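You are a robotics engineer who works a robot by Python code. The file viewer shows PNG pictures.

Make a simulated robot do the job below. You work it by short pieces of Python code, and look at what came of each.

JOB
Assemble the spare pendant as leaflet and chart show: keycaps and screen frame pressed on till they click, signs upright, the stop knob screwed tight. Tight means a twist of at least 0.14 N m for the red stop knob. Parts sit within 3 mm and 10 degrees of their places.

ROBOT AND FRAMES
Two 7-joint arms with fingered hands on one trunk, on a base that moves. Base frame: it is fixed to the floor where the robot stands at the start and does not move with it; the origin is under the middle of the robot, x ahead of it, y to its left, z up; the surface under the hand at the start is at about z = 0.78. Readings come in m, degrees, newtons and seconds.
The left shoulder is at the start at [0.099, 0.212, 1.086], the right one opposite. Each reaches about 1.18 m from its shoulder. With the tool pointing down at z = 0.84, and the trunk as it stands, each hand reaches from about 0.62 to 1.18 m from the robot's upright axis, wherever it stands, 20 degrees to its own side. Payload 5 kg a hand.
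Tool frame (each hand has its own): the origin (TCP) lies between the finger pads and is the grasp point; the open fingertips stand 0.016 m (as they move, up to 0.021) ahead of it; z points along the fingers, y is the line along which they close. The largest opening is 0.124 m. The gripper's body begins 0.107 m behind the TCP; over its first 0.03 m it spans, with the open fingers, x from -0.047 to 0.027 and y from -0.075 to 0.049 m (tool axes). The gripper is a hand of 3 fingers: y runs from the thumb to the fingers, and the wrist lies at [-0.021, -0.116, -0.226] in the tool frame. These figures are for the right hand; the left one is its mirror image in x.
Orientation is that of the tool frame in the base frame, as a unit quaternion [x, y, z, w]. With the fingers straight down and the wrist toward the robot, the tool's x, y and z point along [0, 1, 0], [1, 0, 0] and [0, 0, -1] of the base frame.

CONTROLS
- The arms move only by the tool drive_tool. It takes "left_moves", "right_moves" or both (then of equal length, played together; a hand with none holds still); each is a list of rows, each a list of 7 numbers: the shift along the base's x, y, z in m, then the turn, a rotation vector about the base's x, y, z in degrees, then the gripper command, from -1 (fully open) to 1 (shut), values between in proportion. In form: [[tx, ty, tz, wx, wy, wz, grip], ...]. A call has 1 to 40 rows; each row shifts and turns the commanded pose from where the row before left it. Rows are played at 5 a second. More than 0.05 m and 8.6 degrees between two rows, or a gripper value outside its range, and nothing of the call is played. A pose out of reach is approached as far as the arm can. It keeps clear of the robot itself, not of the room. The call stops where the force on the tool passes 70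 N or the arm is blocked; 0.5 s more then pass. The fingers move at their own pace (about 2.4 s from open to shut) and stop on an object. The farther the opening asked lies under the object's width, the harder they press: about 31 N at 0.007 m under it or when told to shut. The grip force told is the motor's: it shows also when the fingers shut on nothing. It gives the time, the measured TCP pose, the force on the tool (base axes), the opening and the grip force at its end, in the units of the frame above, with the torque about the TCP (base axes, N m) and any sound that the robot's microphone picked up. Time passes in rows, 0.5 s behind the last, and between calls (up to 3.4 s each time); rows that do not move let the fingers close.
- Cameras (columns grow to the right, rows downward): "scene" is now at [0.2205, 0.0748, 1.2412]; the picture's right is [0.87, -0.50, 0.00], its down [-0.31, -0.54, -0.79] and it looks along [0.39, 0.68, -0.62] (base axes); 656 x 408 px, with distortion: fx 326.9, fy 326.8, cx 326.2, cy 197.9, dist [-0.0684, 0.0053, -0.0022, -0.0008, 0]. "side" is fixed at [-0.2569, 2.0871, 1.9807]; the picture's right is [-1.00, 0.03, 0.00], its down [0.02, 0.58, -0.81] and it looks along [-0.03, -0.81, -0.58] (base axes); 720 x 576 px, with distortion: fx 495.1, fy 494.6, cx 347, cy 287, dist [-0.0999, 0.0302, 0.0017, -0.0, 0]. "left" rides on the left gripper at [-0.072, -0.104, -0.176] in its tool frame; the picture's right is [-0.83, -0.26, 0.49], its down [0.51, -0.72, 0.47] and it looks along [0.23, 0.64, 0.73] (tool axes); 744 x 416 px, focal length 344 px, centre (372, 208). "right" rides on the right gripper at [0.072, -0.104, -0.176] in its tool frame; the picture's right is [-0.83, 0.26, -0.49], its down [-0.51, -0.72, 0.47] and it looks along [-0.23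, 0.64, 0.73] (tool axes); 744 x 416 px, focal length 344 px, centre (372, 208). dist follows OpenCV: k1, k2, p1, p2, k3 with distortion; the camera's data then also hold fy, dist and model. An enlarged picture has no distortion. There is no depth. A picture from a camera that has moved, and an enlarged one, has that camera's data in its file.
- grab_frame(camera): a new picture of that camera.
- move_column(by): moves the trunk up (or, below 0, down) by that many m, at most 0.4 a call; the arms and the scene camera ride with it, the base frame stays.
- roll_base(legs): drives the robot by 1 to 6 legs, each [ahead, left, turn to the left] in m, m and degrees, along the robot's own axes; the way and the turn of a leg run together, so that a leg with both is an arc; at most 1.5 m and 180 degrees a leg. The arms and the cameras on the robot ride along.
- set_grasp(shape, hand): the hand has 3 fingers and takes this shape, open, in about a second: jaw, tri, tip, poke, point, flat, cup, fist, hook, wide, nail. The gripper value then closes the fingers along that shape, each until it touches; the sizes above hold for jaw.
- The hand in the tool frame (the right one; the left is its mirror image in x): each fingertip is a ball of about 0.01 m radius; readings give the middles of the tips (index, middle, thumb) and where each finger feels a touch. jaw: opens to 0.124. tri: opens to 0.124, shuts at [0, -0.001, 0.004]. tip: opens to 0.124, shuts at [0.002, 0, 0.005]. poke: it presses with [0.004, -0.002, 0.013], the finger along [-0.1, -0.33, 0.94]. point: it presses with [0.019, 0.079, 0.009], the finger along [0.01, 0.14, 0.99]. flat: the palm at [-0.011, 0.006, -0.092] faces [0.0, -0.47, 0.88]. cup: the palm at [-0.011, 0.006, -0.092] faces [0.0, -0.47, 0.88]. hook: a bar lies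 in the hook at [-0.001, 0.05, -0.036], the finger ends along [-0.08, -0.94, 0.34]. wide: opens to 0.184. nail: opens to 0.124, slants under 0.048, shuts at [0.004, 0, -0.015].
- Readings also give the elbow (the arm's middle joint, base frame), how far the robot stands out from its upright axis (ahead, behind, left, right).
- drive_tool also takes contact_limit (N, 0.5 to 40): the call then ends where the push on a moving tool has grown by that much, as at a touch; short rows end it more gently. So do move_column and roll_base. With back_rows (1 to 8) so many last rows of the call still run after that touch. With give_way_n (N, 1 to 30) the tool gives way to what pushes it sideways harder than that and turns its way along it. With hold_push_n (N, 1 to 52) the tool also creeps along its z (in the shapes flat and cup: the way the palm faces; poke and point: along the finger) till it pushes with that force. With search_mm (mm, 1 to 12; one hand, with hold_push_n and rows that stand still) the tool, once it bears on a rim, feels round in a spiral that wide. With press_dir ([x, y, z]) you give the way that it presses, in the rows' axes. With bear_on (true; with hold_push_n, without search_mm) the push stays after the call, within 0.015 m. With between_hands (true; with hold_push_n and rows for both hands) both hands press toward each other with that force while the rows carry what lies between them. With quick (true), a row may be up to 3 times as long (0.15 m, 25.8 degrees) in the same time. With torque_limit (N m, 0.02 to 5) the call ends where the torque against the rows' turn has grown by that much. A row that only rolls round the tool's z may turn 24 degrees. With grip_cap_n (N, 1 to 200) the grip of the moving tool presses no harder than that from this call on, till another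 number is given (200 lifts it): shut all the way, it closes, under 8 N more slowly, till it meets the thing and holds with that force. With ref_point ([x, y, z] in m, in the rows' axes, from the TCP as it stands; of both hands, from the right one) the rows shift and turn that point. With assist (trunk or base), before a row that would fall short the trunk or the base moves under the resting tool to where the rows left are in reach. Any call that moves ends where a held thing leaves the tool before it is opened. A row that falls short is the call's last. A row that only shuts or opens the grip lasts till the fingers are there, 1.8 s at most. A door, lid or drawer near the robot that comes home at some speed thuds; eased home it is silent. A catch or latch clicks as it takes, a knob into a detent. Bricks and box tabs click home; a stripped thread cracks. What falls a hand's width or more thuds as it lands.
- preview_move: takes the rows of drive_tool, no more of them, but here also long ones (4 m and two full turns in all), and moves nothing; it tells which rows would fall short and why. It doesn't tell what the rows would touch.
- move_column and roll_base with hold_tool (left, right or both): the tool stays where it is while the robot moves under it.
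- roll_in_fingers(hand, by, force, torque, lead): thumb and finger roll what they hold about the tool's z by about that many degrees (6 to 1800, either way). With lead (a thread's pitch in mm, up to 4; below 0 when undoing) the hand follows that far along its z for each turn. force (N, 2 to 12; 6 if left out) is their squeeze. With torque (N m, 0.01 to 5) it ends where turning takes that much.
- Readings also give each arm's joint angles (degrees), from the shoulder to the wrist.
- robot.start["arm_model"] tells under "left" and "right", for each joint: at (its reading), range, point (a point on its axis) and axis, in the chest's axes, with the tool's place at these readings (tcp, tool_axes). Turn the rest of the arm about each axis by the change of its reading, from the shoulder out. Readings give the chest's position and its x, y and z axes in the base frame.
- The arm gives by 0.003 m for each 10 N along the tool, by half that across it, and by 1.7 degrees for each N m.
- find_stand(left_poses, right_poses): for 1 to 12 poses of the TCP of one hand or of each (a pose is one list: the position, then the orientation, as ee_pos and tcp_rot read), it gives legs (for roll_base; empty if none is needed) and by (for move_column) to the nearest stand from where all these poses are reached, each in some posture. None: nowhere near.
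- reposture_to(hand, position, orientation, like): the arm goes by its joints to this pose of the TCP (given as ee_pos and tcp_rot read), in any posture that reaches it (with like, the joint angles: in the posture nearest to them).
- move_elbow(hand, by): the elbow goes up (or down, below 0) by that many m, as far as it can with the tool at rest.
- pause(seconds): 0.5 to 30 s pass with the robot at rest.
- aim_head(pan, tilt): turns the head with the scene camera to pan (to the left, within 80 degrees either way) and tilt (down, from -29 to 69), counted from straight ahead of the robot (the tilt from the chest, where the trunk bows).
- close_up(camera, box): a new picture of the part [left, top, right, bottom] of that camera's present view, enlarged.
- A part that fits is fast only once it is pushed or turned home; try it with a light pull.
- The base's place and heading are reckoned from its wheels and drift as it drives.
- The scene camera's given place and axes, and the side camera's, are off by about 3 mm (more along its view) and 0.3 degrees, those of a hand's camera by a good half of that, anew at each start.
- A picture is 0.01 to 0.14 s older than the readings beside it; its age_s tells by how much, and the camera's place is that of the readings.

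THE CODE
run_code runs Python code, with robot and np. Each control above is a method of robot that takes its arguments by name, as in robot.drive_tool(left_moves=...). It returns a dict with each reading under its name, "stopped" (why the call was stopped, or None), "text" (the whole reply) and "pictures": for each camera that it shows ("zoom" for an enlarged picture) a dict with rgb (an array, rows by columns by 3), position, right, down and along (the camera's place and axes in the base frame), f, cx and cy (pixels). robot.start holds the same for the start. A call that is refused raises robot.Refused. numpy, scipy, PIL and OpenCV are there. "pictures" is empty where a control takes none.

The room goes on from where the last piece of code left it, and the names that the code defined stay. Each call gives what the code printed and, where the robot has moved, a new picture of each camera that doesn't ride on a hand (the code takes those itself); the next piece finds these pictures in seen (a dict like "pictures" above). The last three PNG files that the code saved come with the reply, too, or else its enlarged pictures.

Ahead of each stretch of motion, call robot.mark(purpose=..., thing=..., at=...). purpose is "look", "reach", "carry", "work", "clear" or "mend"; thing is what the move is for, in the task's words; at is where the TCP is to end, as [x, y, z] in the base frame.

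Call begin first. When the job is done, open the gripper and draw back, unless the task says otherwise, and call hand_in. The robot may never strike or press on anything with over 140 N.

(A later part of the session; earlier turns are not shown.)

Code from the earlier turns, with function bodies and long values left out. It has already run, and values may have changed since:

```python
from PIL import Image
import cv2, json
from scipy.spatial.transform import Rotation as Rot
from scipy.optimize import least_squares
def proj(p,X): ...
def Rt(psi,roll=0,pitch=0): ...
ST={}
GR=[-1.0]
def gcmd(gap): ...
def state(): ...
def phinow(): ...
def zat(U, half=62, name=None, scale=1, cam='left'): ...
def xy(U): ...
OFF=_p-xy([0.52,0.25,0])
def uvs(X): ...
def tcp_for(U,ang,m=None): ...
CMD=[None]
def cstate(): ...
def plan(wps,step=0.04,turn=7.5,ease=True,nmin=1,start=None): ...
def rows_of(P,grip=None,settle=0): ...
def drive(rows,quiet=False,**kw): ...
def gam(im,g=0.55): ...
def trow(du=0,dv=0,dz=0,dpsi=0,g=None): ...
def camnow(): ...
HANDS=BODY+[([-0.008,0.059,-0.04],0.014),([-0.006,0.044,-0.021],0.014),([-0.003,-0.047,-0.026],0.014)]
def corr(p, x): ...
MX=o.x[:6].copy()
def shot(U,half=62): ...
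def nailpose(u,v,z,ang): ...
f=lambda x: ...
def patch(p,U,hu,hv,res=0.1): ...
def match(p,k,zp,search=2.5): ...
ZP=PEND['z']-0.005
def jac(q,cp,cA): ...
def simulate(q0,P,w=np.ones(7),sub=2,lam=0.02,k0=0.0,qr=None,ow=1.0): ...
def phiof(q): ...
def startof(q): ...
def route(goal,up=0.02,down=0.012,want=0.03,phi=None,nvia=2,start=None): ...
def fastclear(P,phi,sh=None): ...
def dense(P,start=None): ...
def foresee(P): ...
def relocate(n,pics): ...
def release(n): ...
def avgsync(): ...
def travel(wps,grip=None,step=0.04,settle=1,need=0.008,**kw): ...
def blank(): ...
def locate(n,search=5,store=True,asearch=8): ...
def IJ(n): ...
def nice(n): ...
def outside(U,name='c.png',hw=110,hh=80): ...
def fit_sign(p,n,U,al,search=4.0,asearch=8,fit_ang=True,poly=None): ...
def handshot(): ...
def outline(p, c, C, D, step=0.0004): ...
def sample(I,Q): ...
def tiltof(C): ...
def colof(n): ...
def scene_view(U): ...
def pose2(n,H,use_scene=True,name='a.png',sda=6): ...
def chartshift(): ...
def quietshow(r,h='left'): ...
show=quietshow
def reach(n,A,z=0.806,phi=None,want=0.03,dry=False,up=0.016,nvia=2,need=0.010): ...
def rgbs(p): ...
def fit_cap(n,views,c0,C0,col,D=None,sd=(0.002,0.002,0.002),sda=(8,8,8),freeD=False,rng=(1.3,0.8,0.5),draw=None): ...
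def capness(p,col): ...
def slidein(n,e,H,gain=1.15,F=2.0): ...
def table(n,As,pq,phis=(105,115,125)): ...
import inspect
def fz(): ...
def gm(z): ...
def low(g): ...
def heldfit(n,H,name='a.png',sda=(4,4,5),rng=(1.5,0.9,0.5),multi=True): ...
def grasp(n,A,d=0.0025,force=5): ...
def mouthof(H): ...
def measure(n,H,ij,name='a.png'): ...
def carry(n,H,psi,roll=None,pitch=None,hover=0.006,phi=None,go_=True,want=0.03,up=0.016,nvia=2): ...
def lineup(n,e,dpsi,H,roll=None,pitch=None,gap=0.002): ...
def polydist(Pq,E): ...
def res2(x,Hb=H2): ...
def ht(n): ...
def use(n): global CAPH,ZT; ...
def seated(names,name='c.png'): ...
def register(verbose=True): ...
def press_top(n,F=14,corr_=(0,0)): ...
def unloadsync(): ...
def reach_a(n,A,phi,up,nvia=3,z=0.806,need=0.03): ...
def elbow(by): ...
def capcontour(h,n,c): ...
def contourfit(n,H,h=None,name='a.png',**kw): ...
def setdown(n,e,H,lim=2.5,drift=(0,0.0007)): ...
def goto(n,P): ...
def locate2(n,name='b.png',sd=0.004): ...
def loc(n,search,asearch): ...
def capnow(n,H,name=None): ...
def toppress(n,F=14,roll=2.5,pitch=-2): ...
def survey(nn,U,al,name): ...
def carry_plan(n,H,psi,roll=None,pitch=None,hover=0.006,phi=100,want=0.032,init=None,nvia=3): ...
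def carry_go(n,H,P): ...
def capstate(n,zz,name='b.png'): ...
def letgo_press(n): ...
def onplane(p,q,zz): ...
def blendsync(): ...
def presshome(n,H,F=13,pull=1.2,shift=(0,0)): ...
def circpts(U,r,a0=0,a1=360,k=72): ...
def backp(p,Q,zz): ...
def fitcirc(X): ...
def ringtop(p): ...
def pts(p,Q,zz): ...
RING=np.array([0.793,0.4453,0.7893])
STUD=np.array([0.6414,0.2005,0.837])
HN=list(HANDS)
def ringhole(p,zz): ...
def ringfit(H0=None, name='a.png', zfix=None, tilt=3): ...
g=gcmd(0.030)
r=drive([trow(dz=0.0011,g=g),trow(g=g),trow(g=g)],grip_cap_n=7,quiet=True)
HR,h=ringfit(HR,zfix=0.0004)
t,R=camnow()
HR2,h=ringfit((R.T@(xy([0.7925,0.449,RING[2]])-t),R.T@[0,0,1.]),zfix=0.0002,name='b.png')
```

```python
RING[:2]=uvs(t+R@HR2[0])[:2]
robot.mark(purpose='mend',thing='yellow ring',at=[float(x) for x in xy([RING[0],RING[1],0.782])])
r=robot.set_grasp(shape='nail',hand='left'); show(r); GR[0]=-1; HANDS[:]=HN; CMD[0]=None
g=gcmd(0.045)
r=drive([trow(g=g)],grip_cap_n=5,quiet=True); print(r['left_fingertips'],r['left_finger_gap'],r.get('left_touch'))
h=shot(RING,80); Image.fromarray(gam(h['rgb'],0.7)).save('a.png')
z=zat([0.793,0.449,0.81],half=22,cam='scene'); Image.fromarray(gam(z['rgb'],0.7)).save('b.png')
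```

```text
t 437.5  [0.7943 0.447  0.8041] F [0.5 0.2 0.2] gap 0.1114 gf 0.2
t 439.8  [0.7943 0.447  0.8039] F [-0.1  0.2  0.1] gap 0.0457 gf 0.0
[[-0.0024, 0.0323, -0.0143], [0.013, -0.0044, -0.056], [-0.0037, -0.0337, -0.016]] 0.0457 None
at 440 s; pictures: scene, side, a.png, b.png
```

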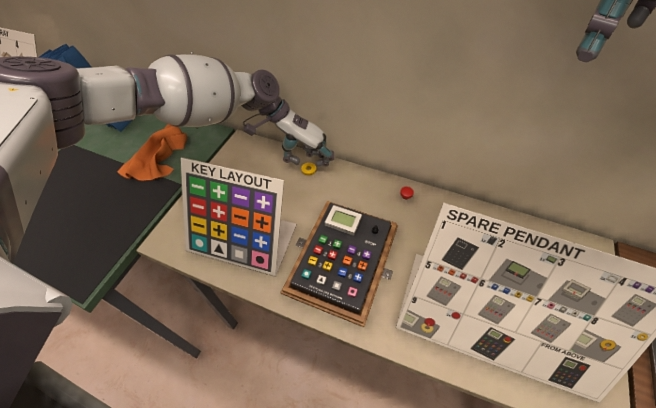

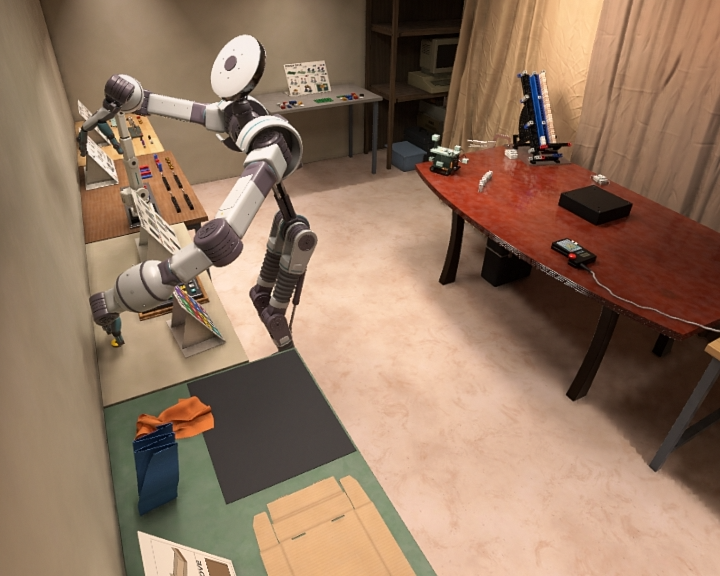

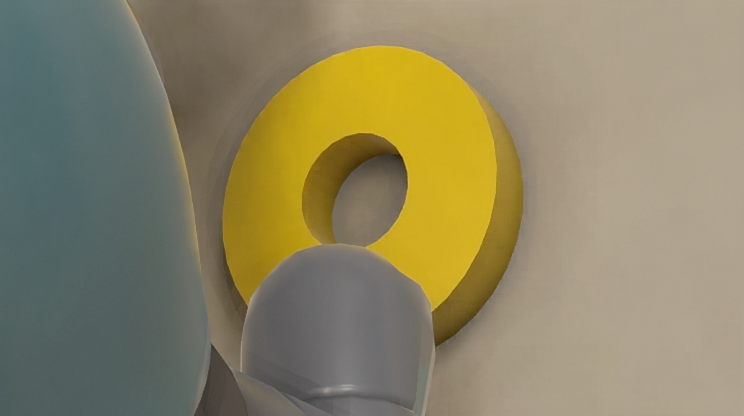

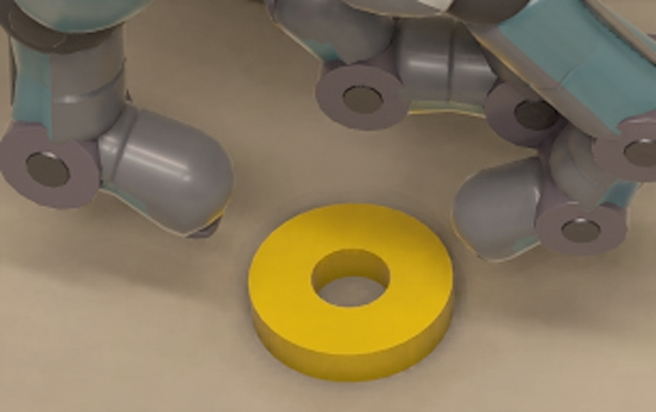

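```python
t,R=camnow(); HRx,h=ringfit((R.T@(xy(RING)-t),R.T@[0,0,1.]),zfix=0.0002,name='b.png'); t,R=h['raw']; U=uvs(t+R@HRx[0]); off=uvs(avgsync() is not None and CMD[0][0])-uvs(t) if False else None
s=avgsync(); off=uvs(CMD[0][0])-uvs(t); U=U+off*[1,1,0]; U[2]=RING[2]
goal=np.array(nailpose(U[0],U[1],RING[2]-0.0032,(s[3],0,0))); print(np.round(goal,4),np.round(fastclear(goal[None],phinow()-3)*1000))
P=np.array([s+(goal-s)*[a,a,b,1,1,1] for a,b in((0.7,0.4),(1,0.75),(1,1))])
r=drive(rows_of(P,None,2),quiet=True); print(r.get('left_touch'))
t,R=camnow(); HRx,h=ringfit((R.T@(xy([U[0],U[1],RING[2]])-t),R.T@[0,0,1.]),zfix=0.0002); print(np.round(uvs(t),4),np.round(state(),4))
```

```text
ring in hand [-0.6 -3.1 13. ] normal [0.6 1.5] [91, 100, 37, 42] world tilt [ 0.5 -0.4]
[  0.7964   0.4481   0.7803 -75.9134   0.       0.    ] [30.]
t 440.9  [0.7968 0.4489 0.7823] F [ 0.3 -0.3 -0.2] gap 0.0457 gf 0.1
None
ring in hand [-4.  -1.5 -7.5] normal [0.5 0.1] [79, 109, 35, 44] world tilt [0.5 0. ]
[0.7971 0.4482 0.7828] [  0.7968   0.4489   0.7823 -75.8879   0.       0.    ]
at 441 s; pictures: scene, side, b.png, a.png
```

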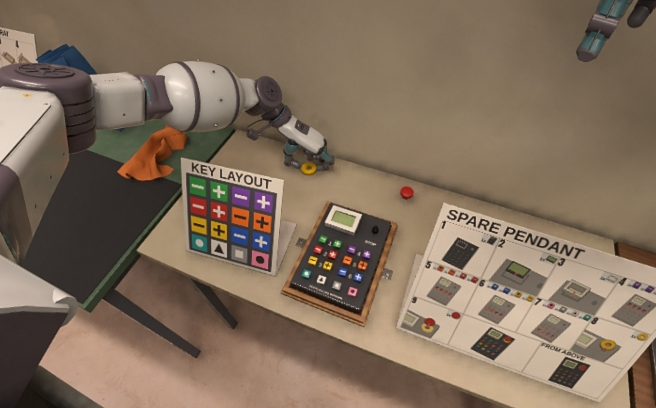

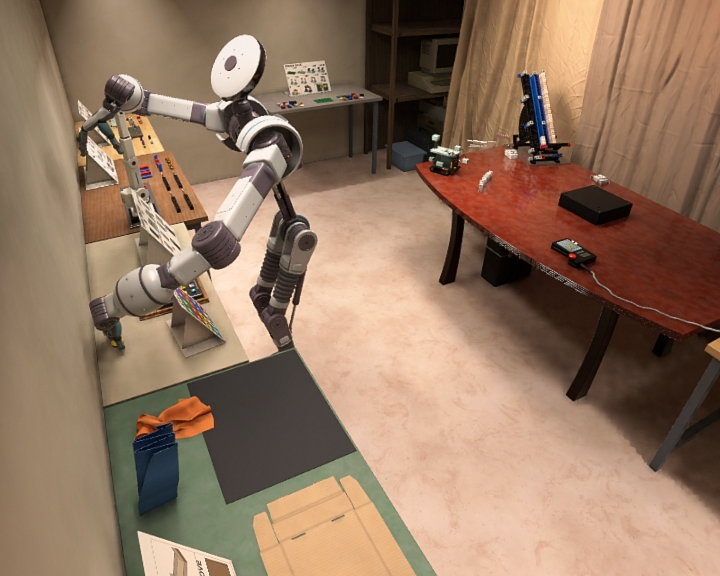

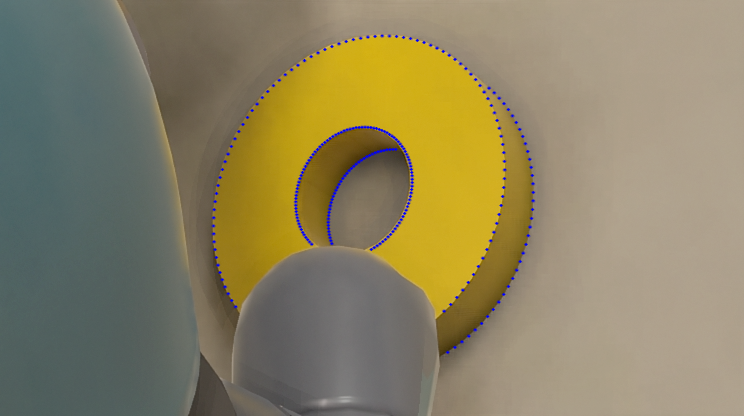

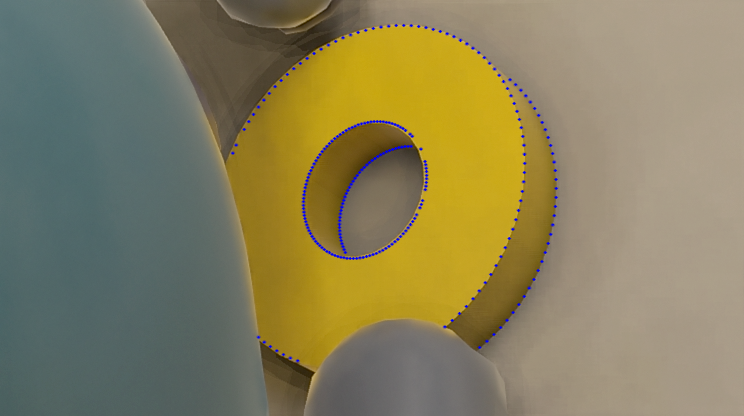

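```python
r=drive([trow(dz=-0.0022),trow()],quiet=True)
r=drive([trow(g=gcmd(0.020))],grip_cap_n=5,quiet=True); print(r.get('left_touch'),r['left_fingertips'])
HR,h=ringfit((HRx[0]+[0,0,-0.0015],HRx[1]),zfix=0.0005,name='b.png')
if r['left_finger_gap']>0.030 and r.get('left_touch'):
    robot.mark(purpose='carry',thing='yellow ring',at=[float(x) for x in xy([STUD[0],STUD[1],0.818])])
    avgsync(); r=drive([trow(dz=0.004),trow(dz=0.006),trow()],quiet=True); print(r.get('left_touch'),r['left_fingertips'])
    HR,h=ringfit(HR,zfix=0.001,tilt=8)
```

```text
t 441.4  [0.797  0.4491 0.7797] F [-0.7  0.5  0.3] gap 0.0457 gf 0.1
t 442.5  [0.7977 0.4501 0.7788] F [-0.1  0.1  0.8] gap 0.0364 gf 5.4
[[-0.0061, 0.0215, -0.009], None, [0.0004, -0.0208, -0.0066]] [[-0.0043, 0.028, -0.0149], [0.0135, -0.0042, -0.0618], [-0.0024, -0.029, -0.0162]]
ring in hand [ -4.4  -1.2 -10.4] normal [0.2 0.9] [62, 104, 33, 43] world tilt [ 0.4 -0.8]
t 443.4  [0.7965 0.4493 0.7879] F [ 0.2 -0.2 -0.2] gap 0.0358 gf 4.9
[[0.0027, 0.0221, -0.0063], None, [0.0011, -0.0215, -0.0062]] [[-0.0035, 0.0279, -0.0137], [0.0126, -0.0031, -0.0695], [-0.0024, -0.029, -0.0162]]
ring in hand [ -5.5  -2.8 -11.7] normal [-4.2  2.4] [54, 77, 30, 22] world tilt [-3.6 -3.3]
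at 443 s; pictures: scene, side, b.png, a.png
```

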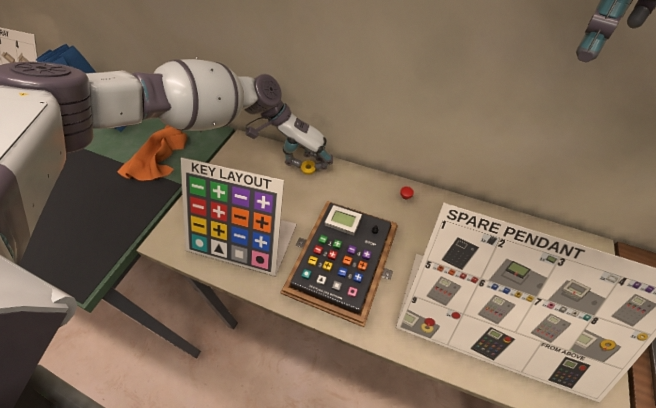

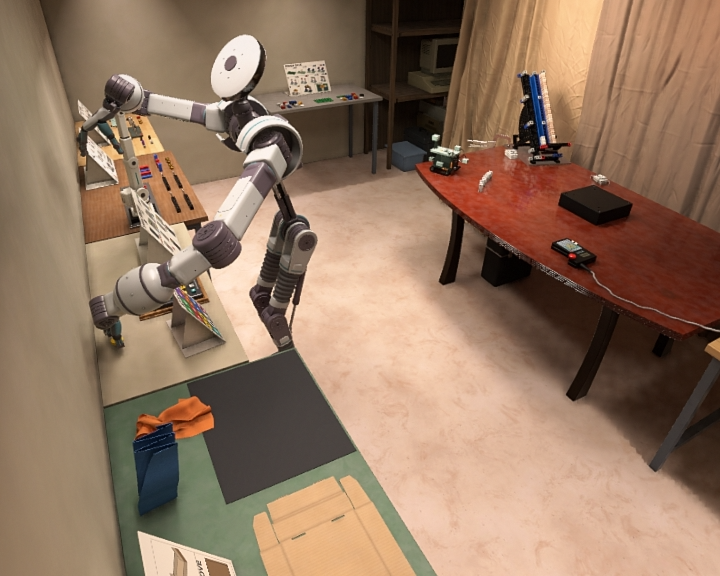

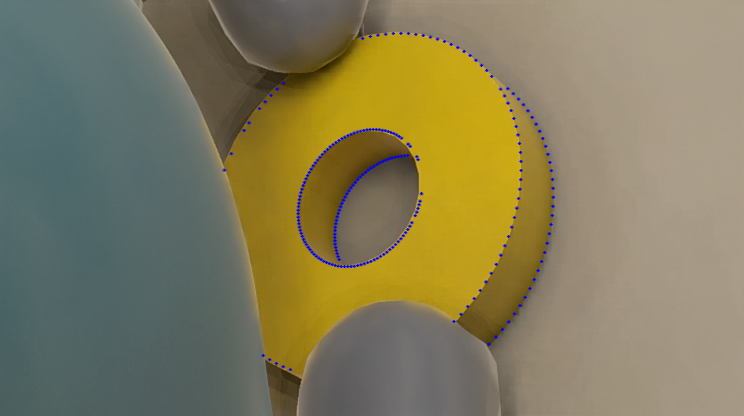

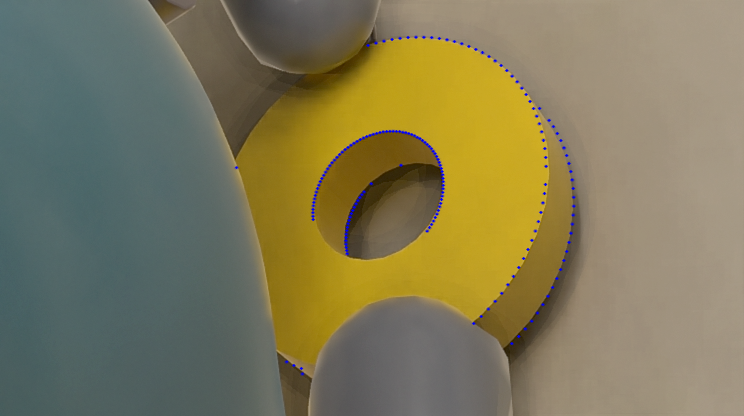

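```python
res=[]
for i,(nx,ny) in enumerate(((0,0),(-10,0),(10,0),(0,-12),(0,12),(-12,-12))):
    nn=np.array([np.sin(np.radians(nx)),np.sin(np.radians(ny)),-1.]); nn/=np.linalg.norm(nn)
    Hx,h=ringfit((np.array([-0.0048,-0.0015,-0.009]),nn),zfix=0.002,tilt=15,name='r%d.png'%i); res.append(Hx)
Image.fromarray(np.vstack([np.hstack([np.array(Image.open('r%d.png'%(i+j)))[:,190:620] for i in range(3)]) for j in(0,3)])).save('a.png')
z=zat([0.793,0.449,0.80],half=18,cam='scene'); Image.fromarray(gam(z['rgb'],0.7)).save('b.png')
z=zat([0.793,0.449,0.80],half=14,cam='side'); Image.fromarray(gam(z['rgb'],0.7)).save('c.png')
```

```text
ring in hand [ -5.5  -2.8 -11.6] normal [-4.2  2.3] [54, 78, 30, 23] world tilt [-3.6 -3.2]
ring in hand [ -5.5  -2.8 -11.7] normal [-4.2  2.3] [54, 78, 30, 21] world tilt [-3.6 -3.2]
ring in hand [ -5.4  -2.7 -11.5] normal [-4.2  2.2] [56, 78, 30, 21] world tilt [-3.6 -3.1]
ring in hand [ -5.5  -2.9 -11.9] normal [-4.2  2.5] [55, 77, 31, 27] world tilt [-3.6 -3.4]
ring in hand [-4.9 -0.9 -9.3] normal [-6.5  4.4] [38, 103, 19, 22] world tilt [-5.3 -5.8]
ring in hand [-5.  -0.9 -9.3] normal [-6.9  4.7] [37, 105, 20, 26] world tilt [-5.6 -6.2]
at 443 s; pictures: a.png, b.png, c.png
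```

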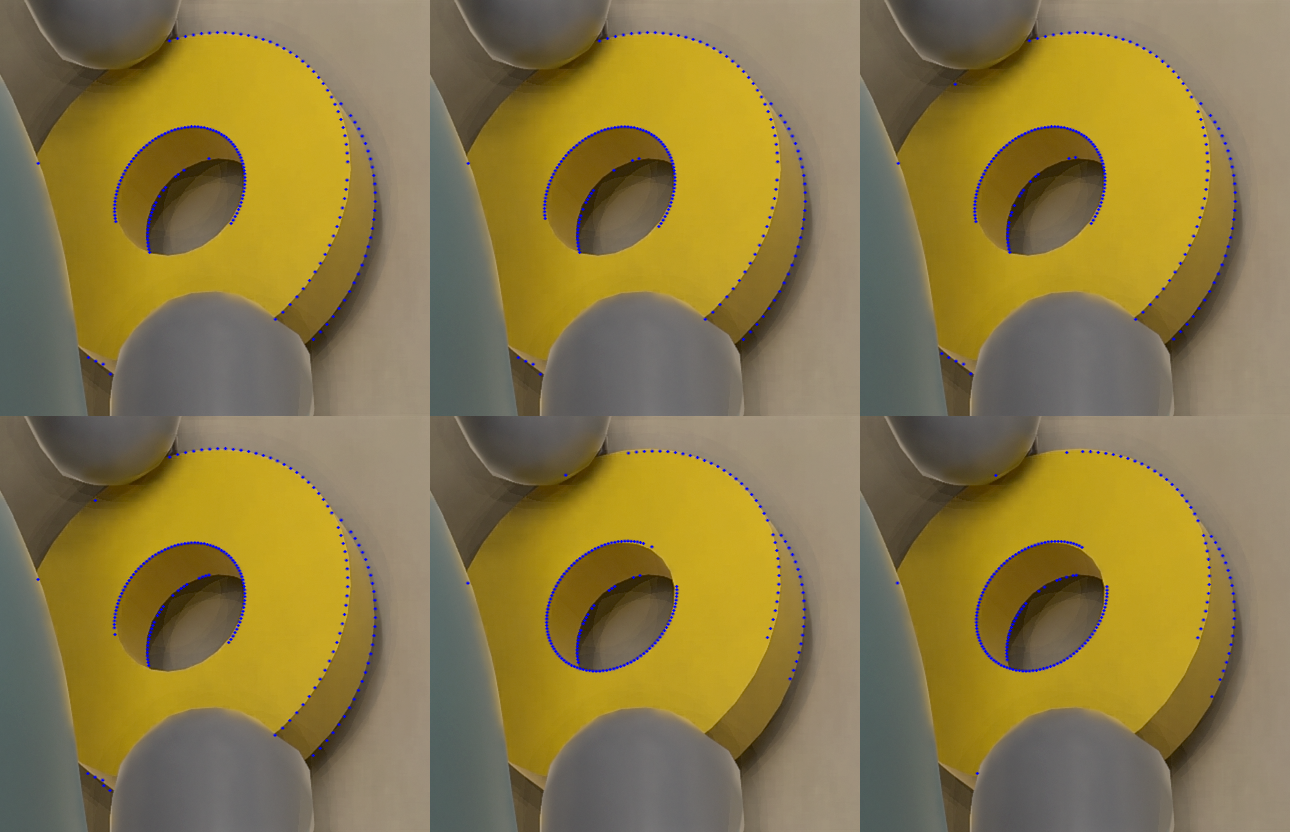

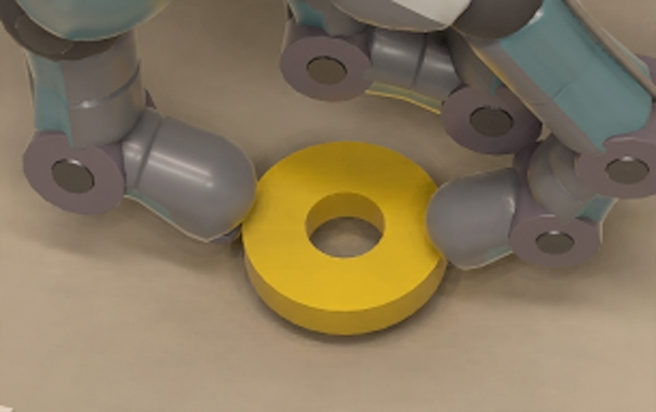

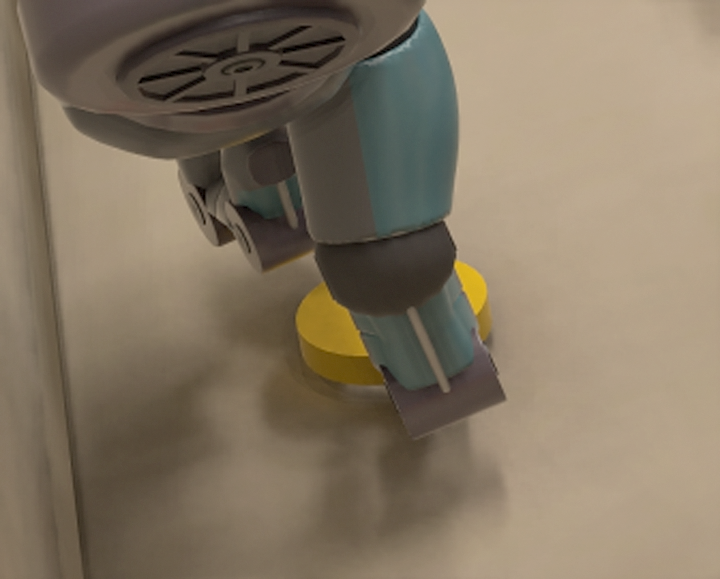

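```python
def ringfit2(H0,name='a.png',sz=0.003):
    t,R=camnow(); h=corr(zat(uvs(t+R@H0[0]),75),MX); t,R=h['raw']; c0,n0=H0
    im=cv2.GaussianBlur(h['rgb'].astype(np.float32),(0,0),0.8); V=im[...,0]+im[...,1]; sat=(V-2*im[...,2])/(V+20)
    q0=proj(h,t+R@c0); ang=np.linspace(0,2*np.pi,90,endpoint=False); D=np.c_[np.cos(ang),np.sin(ang)]; rs=np.arange(25,260,0.5); Ei=[];Eo=[]
    for d_ in D:
        Q=q0+np.outer(rs,d_); okq=(Q[:,0]>3)&(Q[:,0]<741)&(Q[:,1]>3)&(Q[:,1]<413); v=sample(V,Q); s_=sample(sat,Q); g=np.r_[np.zeros(3),v[6:]-v[:-6],np.zeros(3)]
        a=(rs<100)&(np.roll(s_,-10)>0.6); 
        if a.any() and g[a].max()>25: Ei.append(Q[a][g[a].argmax()])
        b=(rs>105)&okq&(np.roll(s_,10)>0.6)&(g<-14)
        if b.any():
            j=np.argmax(b); j=j+np.argmin(g[j:j+10]); out=Q[min(j+14,len(Q)-1)]; col=im[int(np.clip(out[1],0,415)),int(np.clip(out[0],0,743))]
            if col[0]-col[2]>12: Eo.append(Q[j])
    Ei,Eo=np.array(Ei),np.array(Eo); cp=R.T@(h['position']-t)
    def rays(E): return (h['along']+np.outer((E[:,0]-h['cx'])/h['f'],h['right'])+np.outer((E[:,1]-h['cy'])/h['f'],h['down']))@R
    def geo(x): return c0+x[:3],Rot.from_rotvec([x[3],x[4],0]).as_matrix()@n0
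    def res(x):
        c,nn=geo(x); o=[]
        for E,rr in((Ei,0.0087),(Eo,0.0217)):
            ry=rays(E); X=cp+ry*(((c-cp)@nn)/(ry@nn))[:,None]; o.append(np.linalg.norm(X-c,axis=1)-rr)
        return np.concatenate(o)
    x=np.zeros(5)
    for sg in(0.0008,0.0003,0.0001): x=least_squares(lambda x:np.r_[res(x)/sg,x[2]/sz],x,x_scale=[1e-3]*3+[0.05]*2,loss='cauchy').x
    c,nn=geo(x); a=np.cross(nn,[0,1.,0]); a/=np.linalg.norm(a); b=np.cross(nn,a); cir=np.outer(np.cos(ang),a)+np.outer(np.sin(ang),b); out=gam(h['rgb'],0.7)
    for rr,dz,cl in((0.0217,0,(0,0,255)),(0.0087,0,(0,0,255)),(0.0217,-0.0087,(0,255,255))):
        for a_ in proj(h,t+(c+cir*rr+nn*dz)@R.T): cv2.circle(out,(int(a_[0]*16-8),int(a_[1]*16-8)),14,cl,-1,cv2.LINE_AA,4)
    for a_ in np.vstack([Ei,Eo]): cv2.circle(out,(int(a_[0]*16-8),int(a_[1]*16-8)),10,(255,0,0),-1,cv2.LINE_AA,4)
    Image.fromarray(out).save(name); low=uvs(t+(c+cir*0.0217-nn*0.0087)@R.T)[:,2].min()
    print('ring in hand',np.round(c*1000,1),'normal',np.round(np.degrees(nn[:2]),1),len(Ei),len(Eo),'median res %.2f'%(np.median(np.abs(res(x)))*1000),'world tilt',np.round(np.degrees(uvs(R@nn+OFF)[:2]),1),'lowest z %.4f'%low)
    return (c,nn),h
HR,h=ringfit2((np.array([-0.005,-0.001,-0.009]),np.array([0,0,-1.])))
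```

```text
ring in hand [-4.6 -0.2 -8.3] normal [-7.9  1.7] 90 85 median res 0.31 world tilt [-7.3 -3.6] lowest z 0.7847
at 443 s; pictures: a.png
```

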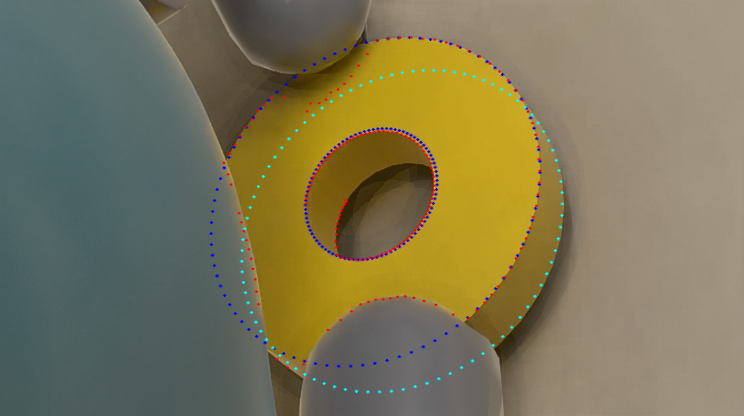

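```python
sv2=scene_view([0.64,0.245,0.83]); Image.fromarray(gam(sv2['rgb'],0.8)).save('b.png')
def levelA(psi,nn):
    o=least_squares(lambda x:(Rt(psi,x[0],x[1])@nn)[:2]*57,[0,0.]); return (psi,*o.x)
for ps in(-30,-20,-10,0):
    A=levelA(ps,HR[1]); w=np.array(tcp_for([STUD[0],STUD[1],ZP+0.0087],A,HR[0])); R=Rt(*A)
    print(ps,np.round(A,1),[int(1000*fastclear(w[None],ph)[0]) for ph in(85,95,105)],'thumb knuckle',np.round(uvs(xy(w[:3])+R@[-0.003,-0.058,-0.024]),3),'index knuckle',np.round(uvs(xy(w[:3])+R@[-0.004,0.054,-0.021]),3))
```

```text
-30 [-30.   -7.9  -1.7] [21, 25, 31] thumb knuckle [0.593 0.233 0.839] index knuckle [0.689 0.176 0.84 ]
-20 [-20.   -7.9  -1.7] [30, 34, 40] thumb knuckle [0.588 0.224 0.839] index knuckle [0.693 0.184 0.84 ]
-10 [-10.   -7.9  -1.7] [38, 41, 46] thumb knuckle [0.585 0.214 0.839] index knuckle [0.695 0.194 0.84 ]
0 [ 0.  -7.9 -1.7] [45, 47, 53] thumb knuckle [0.583 0.204 0.839] index knuckle [0.695 0.203 0.84 ]
at 443 s; pictures: b.png
```

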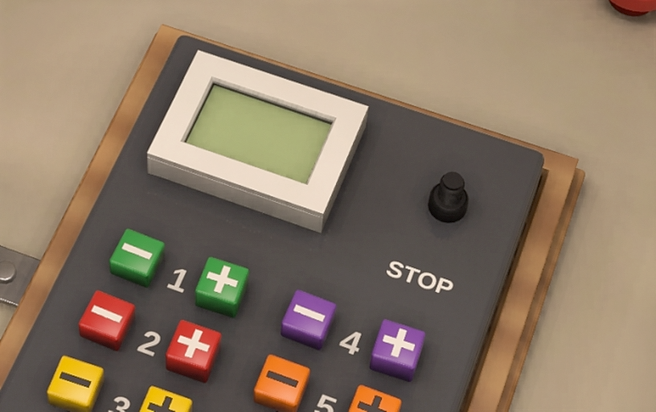

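```python
print(np.round(onplane(sv2,(323,200),0.833),3),np.round(onplane(sv2,(368,103),0.833),3),np.round(onplane(sv2,(322,231),ZP),3),np.round(onplane(sv2,(453,181),0.837),4))
A=levelA(-15,HR[1]); goal=np.array(tcp_for([STUD[0],STUD[1],0.837+0.006+0.0087],A,HR[0])); blendsync()
wps=[(0.790,0.425,0.812,-74,-1,0),(0.765,0.345,0.842,-60,-3,0),(0.715,0.255,0.856,-38,-6,-1),tuple(goal+[0.012,0.008,0.007,-4,0,0]),tuple(goal)]
P=plan(wps,0.025); c,_=foresee(P); print(robot.preview_move(left_moves=rows_of(P,None,0))['text'][:60]); assert c>0.018
robot.mark(purpose='carry',thing='yellow ring',at=[float(x) for x in xy(goal[:3]-[0,0,0.025])])
r=drive(rows_of(P,None,2)); print(r.get('left_touch'))
HR,h=ringfit2(HR)
```

```text
[0.616 0.247 0.833] [0.667 0.245 0.833] [0.611 0.244 0.817] [0.6414 0.2011 0.837 ]
rows 14 phi now 103 sim [103 103 105 110 111 101  94] clear mm [31 35 39 43 48 54 55 53 50 46 45 45 49 51] min 30 q end [  80   50 -101  120   23  -53   81]
every row is in reach
left fingertips at the last pose, as n
t 446.7  [0.6429 0.2005 0.8435] F [-0.4  0.1  0.1] gap 0.0354 gf 4.8
   angs [-15.3  -8.1  -1.5] err [ 0.1 -3.2  0.7] q [79, 50, -99, 120, 23, -52, 80] phi 92 [0.046, 0.101, 0.156]
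[[0.0016, 0.0207, -0.0055], None, [0.0012, -0.0206, -0.0063]]
ring in hand [-3.2  1.7 -4.4] normal [-9.6  2.6] 90 63 median res 0.05 world tilt [ 0.6 -1.8] lowest z 0.8372
at 447 s; pictures: scene, side, a.png
```

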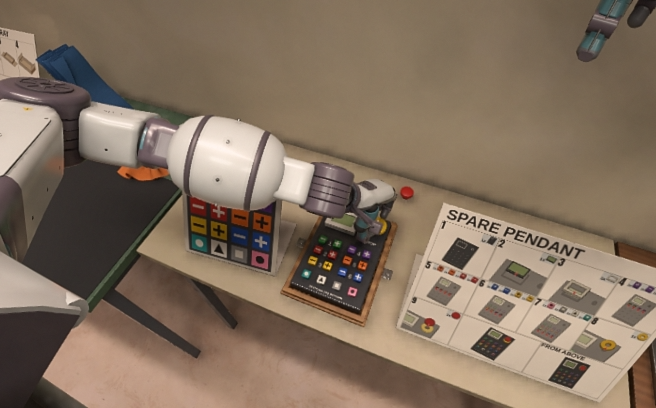

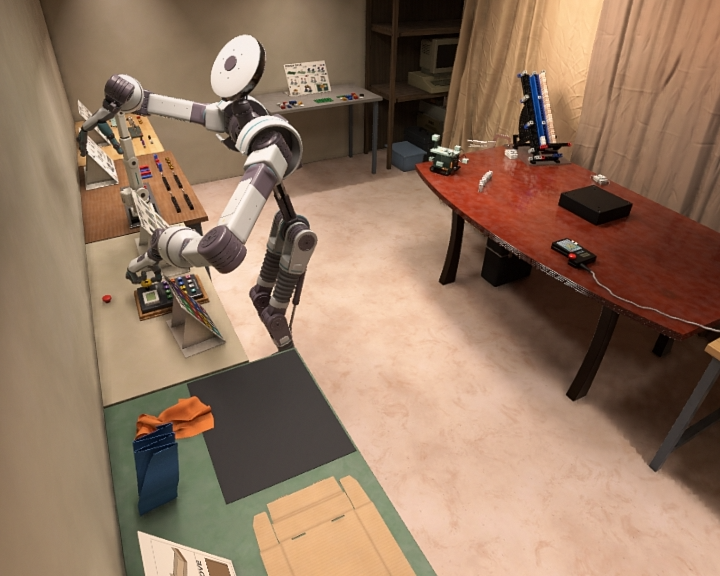

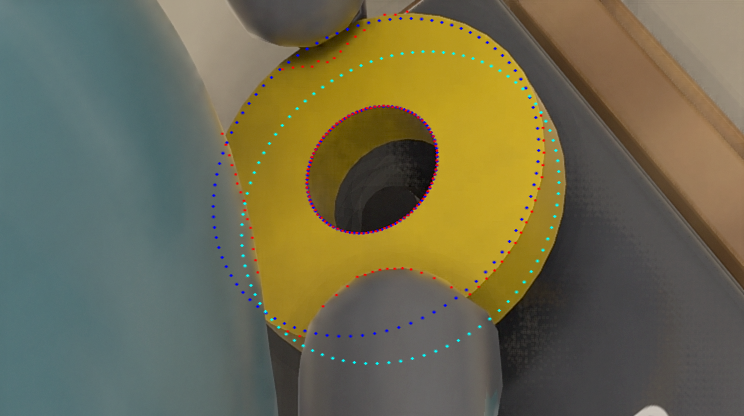

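```python
S2=inspect.getsource(ringfit2)
S2=S2.replace("for E,rr in((Ei,0.0087),(Eo,0.0217)):","for E,rr in((Ei,0.0086+x[5]),(Eo,0.0217+x[6])):").replace("x=np.zeros(5)","x=np.zeros(7)").replace("x[2]/sz],x,x_scale=[1e-3]*3+[0.05]*2","x[2]/sz,x[5:]/0.0003],x,x_scale=[1e-3]*3+[0.05]*2+[1e-3]*2").replace("((0.0217,0,(0,0,255)),(0.0087,0,(0,0,255)),(0.0217,-0.0087,(0,255,255)))","((0.0217+x[6],0,(0,0,255)),(0.0086+x[5],0,(0,0,255)),(0.0217+x[6],-0.0087,(0,255,255)))").replace("'lowest z %.4f'%low","'lowest z %.4f'%low,'radii',np.round([8.6+x[5]*1000,21.7+x[6]*1000],2)").replace("sz=0.003","sz=0.00002")
exec(S2)
def ringerr(HR,name='a.png'):
    HR,h=ringfit2(HR,name); t,R=h['raw']; d,k=register(False); m=uvs(t+R@(HR[0]-HR[1]*0.0087)); e=STUD+d-m
    im=np.array(Image.open(name))
    for U,rr in((STUD+d,0.004),(STUD+d-[0,0,0.012],0.008)):
        for a_ in proj(h,xy(circpts(U,rr,k=36))): cv2.circle(im,(int(a_[0]*16-8),int(a_[1]*16-8)),12,(0,255,0),-1,cv2.LINE_AA,4)
    Image.fromarray(gam(im,0.8)).save(name); print('  marks',k,np.round(d*1000,1),'ring bottom to stud top mm',np.round(e*1000,2)); return HR,e
HR,e=ringerr((np.array([-0.0048,-0.0006,-0.0087]),HR[1]))
```

```text
ring in hand [-4.9 -1.1 -8.7] normal [-9.8  2.3] 90 65 median res 0.03 world tilt [ 0.3 -1.9] lowest z 0.8417 radii [ 8.45 21.82]
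  marks 2 [ 0.2  0.6 -0.5] ring bottom to stud top mm [ 2.32  1.68 -5.9 ]
at 447 s; pictures: a.png
```

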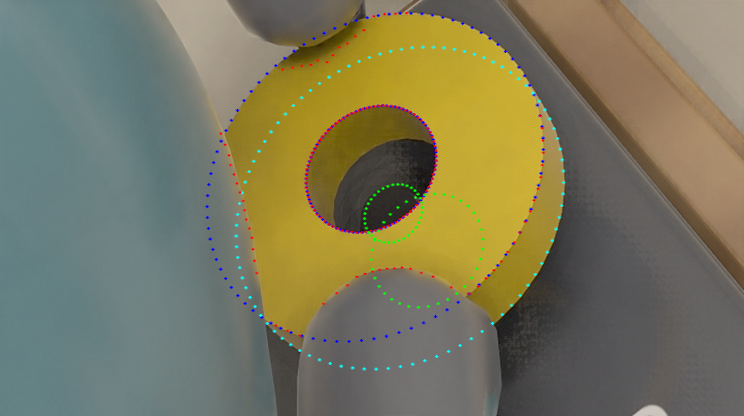

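```python
s=cstate(); m=HR[0]-HR[1]*0.0087; M=uvs(CMD[0][0]+CMD[0][1]@m); A=levelA(s[3],HR[1])
g1=np.array(tcp_for(M+[e[0],e[1],e[2]+0.002],A,m)); g2=g1-[0,0,0.0115,0,0,0]
robot.mark(purpose='carry',thing='yellow ring',at=[float(x) for x in xy(g2[:3]-[0,0,0.01])])
r=drive(rows_of(np.array([g1,g1*0.5+g2*0.5,g2]),None,2),quiet=True)
HR,e=ringerr(HR)
```

```text
t 447.9  [0.6447 0.2044 0.8272] F [-0.   0.4 -0.6] gap 0.0354 gf 5.7
ring in hand [-4.9 -1.1 -8.7] normal [-10.1   2.3] 90 57 median res 0.03 world tilt [-0.  -0.2] lowest z 0.8270 radii [ 8.45 21.81]
  marks 3 [-0.5  1.2 -0.5] ring bottom to stud top mm [-0.18 -1.35  9.4 ]
at 448 s; pictures: scene, side, a.png
```

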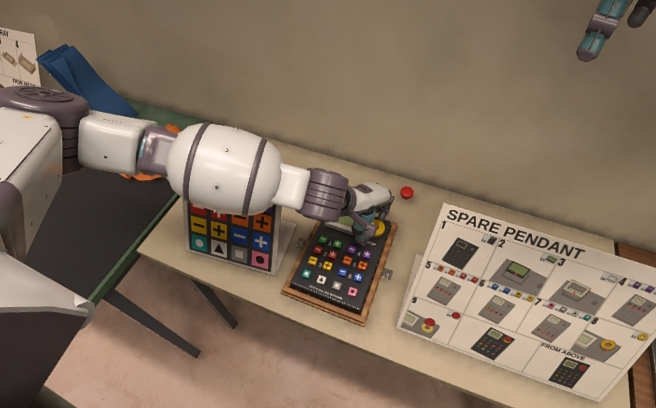

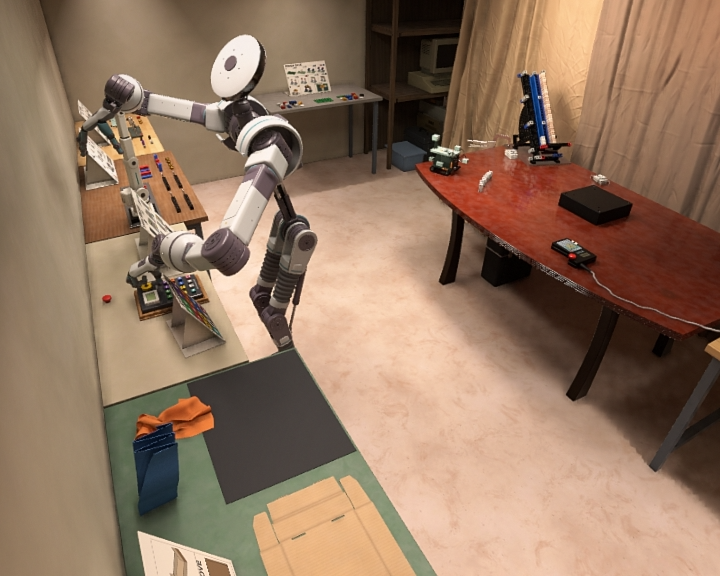

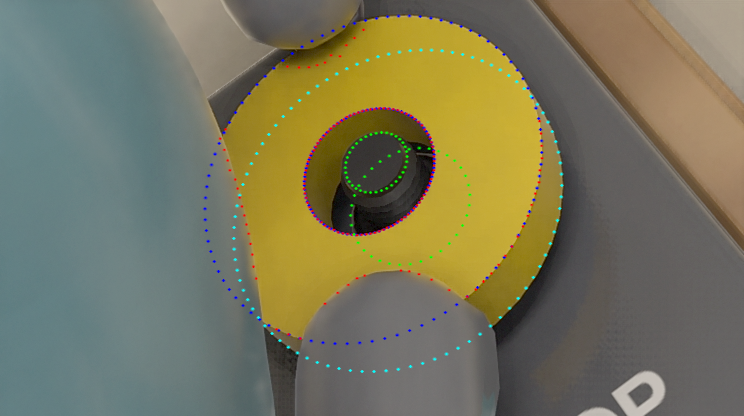

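```python
robot.mark(purpose='work',thing='yellow ring',at=[float(x) for x in xy(state()[:3]+[0,-0.001,-0.010])])
r=drive([trow(e[0],e[1]*0.9-0.0004,-0.0003)]+[trow(dz=-0.0012)]*12,contact_limit=3,quiet=True); print(r.get('left_touch'))
HR,e=ringerr(HR)
```

```text
t 449.4 stopped in row 5 (left hand): the force on the tool changed  [0.6458 0.2024 0.8257] F [-0.  -0.1 -0.7] gap 0.0354 gf 4.9
[[0.0022, 0.0212, -0.0059], None, [0.001, -0.0204, -0.0062]]
ring in hand [-5.  -1.1 -8.7] normal [-10.4   2.4] 90 57 median res 0.04 world tilt [-0.1 -0.6] lowest z 0.8244 radii [ 8.44 21.81]
  marks 2 [ 0.8  0.5 -0.6] ring bottom to stud top mm [-0.77 -0.41 11.78]
at 449 s; pictures: scene, side, a.png
```

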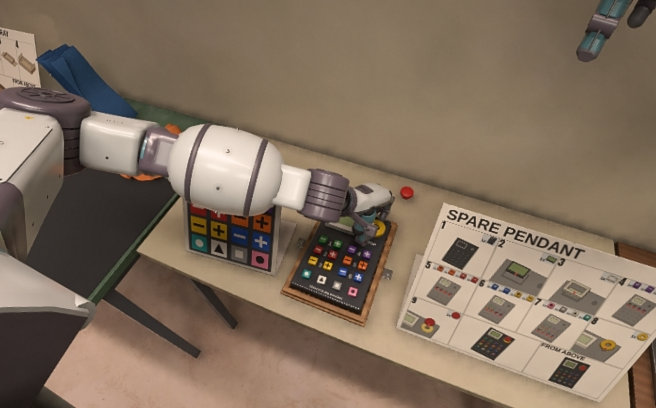

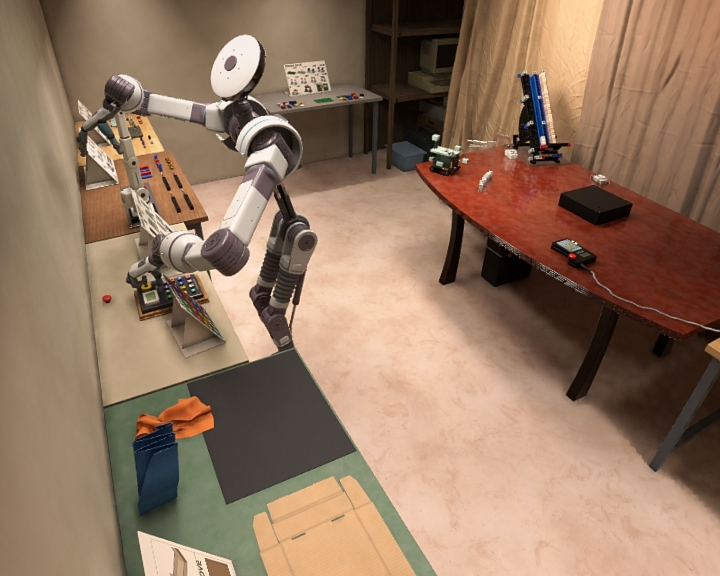

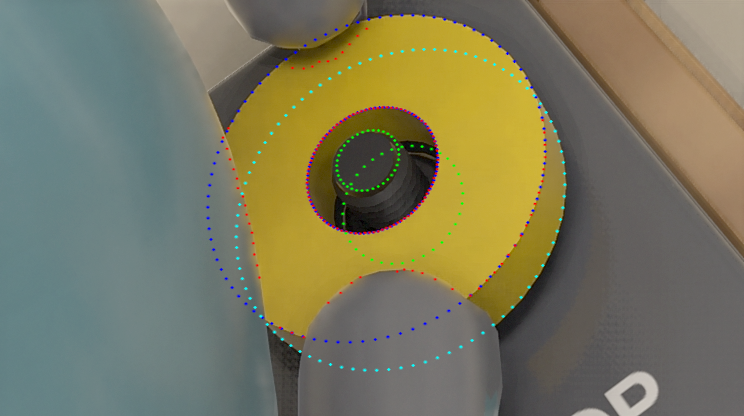

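```python
r=drive([trow(e[0]*1.2/3,e[1]*1.2/3)]*3+[trow()]*5,hold_push_n=2.5,press_dir=[0,0,-1],quiet=True); print(r.get('left_touch'),r['left_mean force'])
HR,e=ringerr(HR)
```

```text
t 451.1  [0.6446 0.2038 0.8194] F [0.1 0.9 0.1] gap 0.0356 gf 5.5
[[0.0014, 0.0212, -0.0059], None, [0.0007, -0.0208, -0.0061]] [-0.28, 0.84, 0.11]
ring in hand [-5.1 -1.1 -8.7] normal [-11.1   2.1] 90 57 median res 0.04 world tilt [-0.6 -1.1] lowest z 0.8191 radii [ 8.45 21.8 ]
  marks 2 [ 0.8 -1.   0.1] ring bottom to stud top mm [ 0.54 -0.   17.52]
at 451 s; pictures: scene, side, a.png
```

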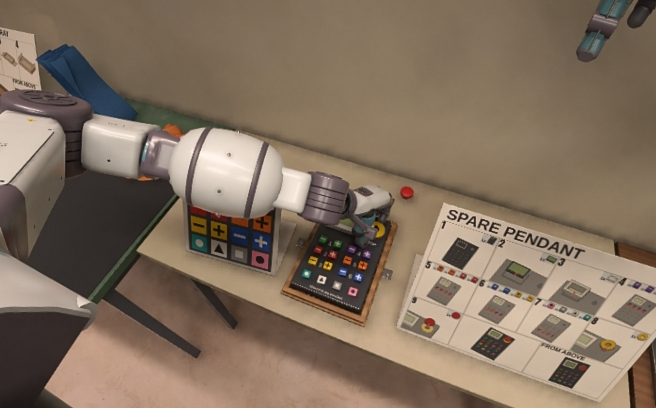

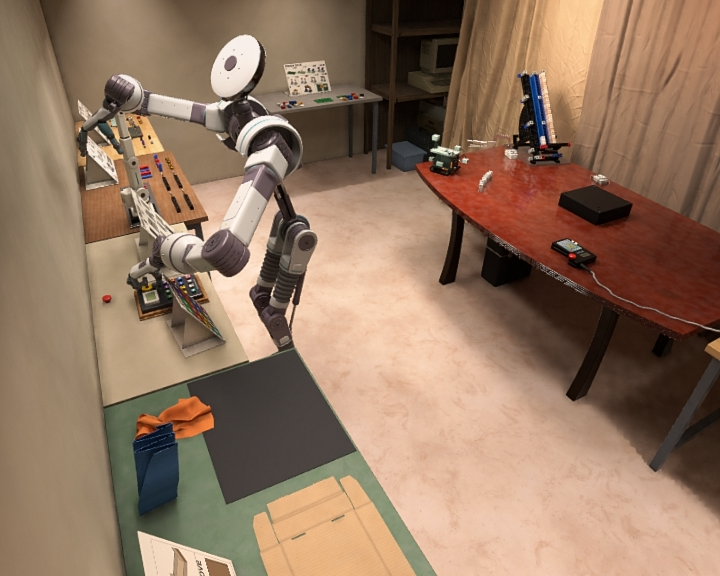

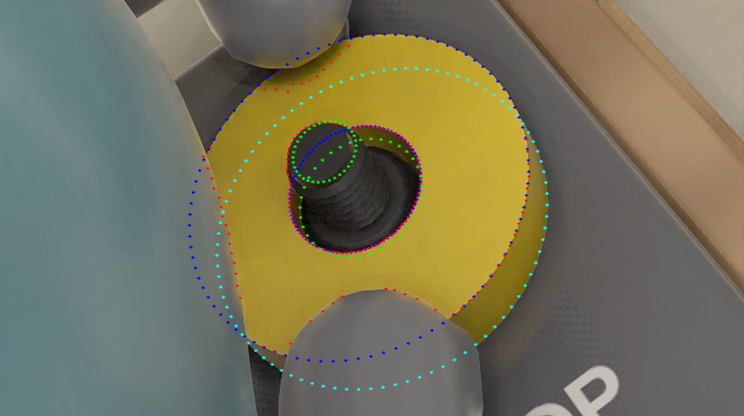

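```python
r=drive([trow(dz=-0.001)]*6,contact_limit=3,quiet=True); HR,e=ringerr(HR,'b.png')
robot.mark(purpose='clear',thing='yellow ring',at=[float(x) for x in xy(state()[:3]+[0,0,0.03])])
r=drive([trow(dz=0.0005,g=gcmd(0.044))],quiet=True); print(r.get('left_touch'))
d,k=register(False); th=corr(zat(STUD+d-[0,0,0.006],16),MX); im=gam(cv2.GaussianBlur(th['rgb'],(0,0),0.8),0.4)
for dz_ in(0.002,0.004,0.006,0.008,0.010,0.012):
    dr=uvs(th['position'])-STUD; dr[2]=0; dr/=np.linalg.norm(dr); q=proj(th,xy(STUD+d+dr*0.005-[0,0,dz_])); cv2.circle(im,(int(q[0]),int(q[1])),2,(255,0,0),-1)
Image.fromarray(im).resize((1488,832),Image.LANCZOS).save('a.png')
```

```text
t 452.2 stopped in row 3 (left hand): the force on the tool changed  [0.6447 0.2039 0.8189] F [0.5 0.4 0. ] gap 0.0356 gf 5.2
ring in hand [-5.1 -1.  -8.7] normal [-10.2   2.1] 90 53 median res 0.04 world tilt [-0.3 -0.2] lowest z 0.8190 radii [ 8.45 21.79]
  marks 2 [ 0.8 -0.9  0.1] ring bottom to stud top mm [ 0.42 -0.03 17.98]
t 453.5  [0.6435 0.2034 0.8186] F [-0.2  0.8 -0.2] gap 0.0437 gf 0.2
None
at 453 s; pictures: scene, side, b.png, a.png
```

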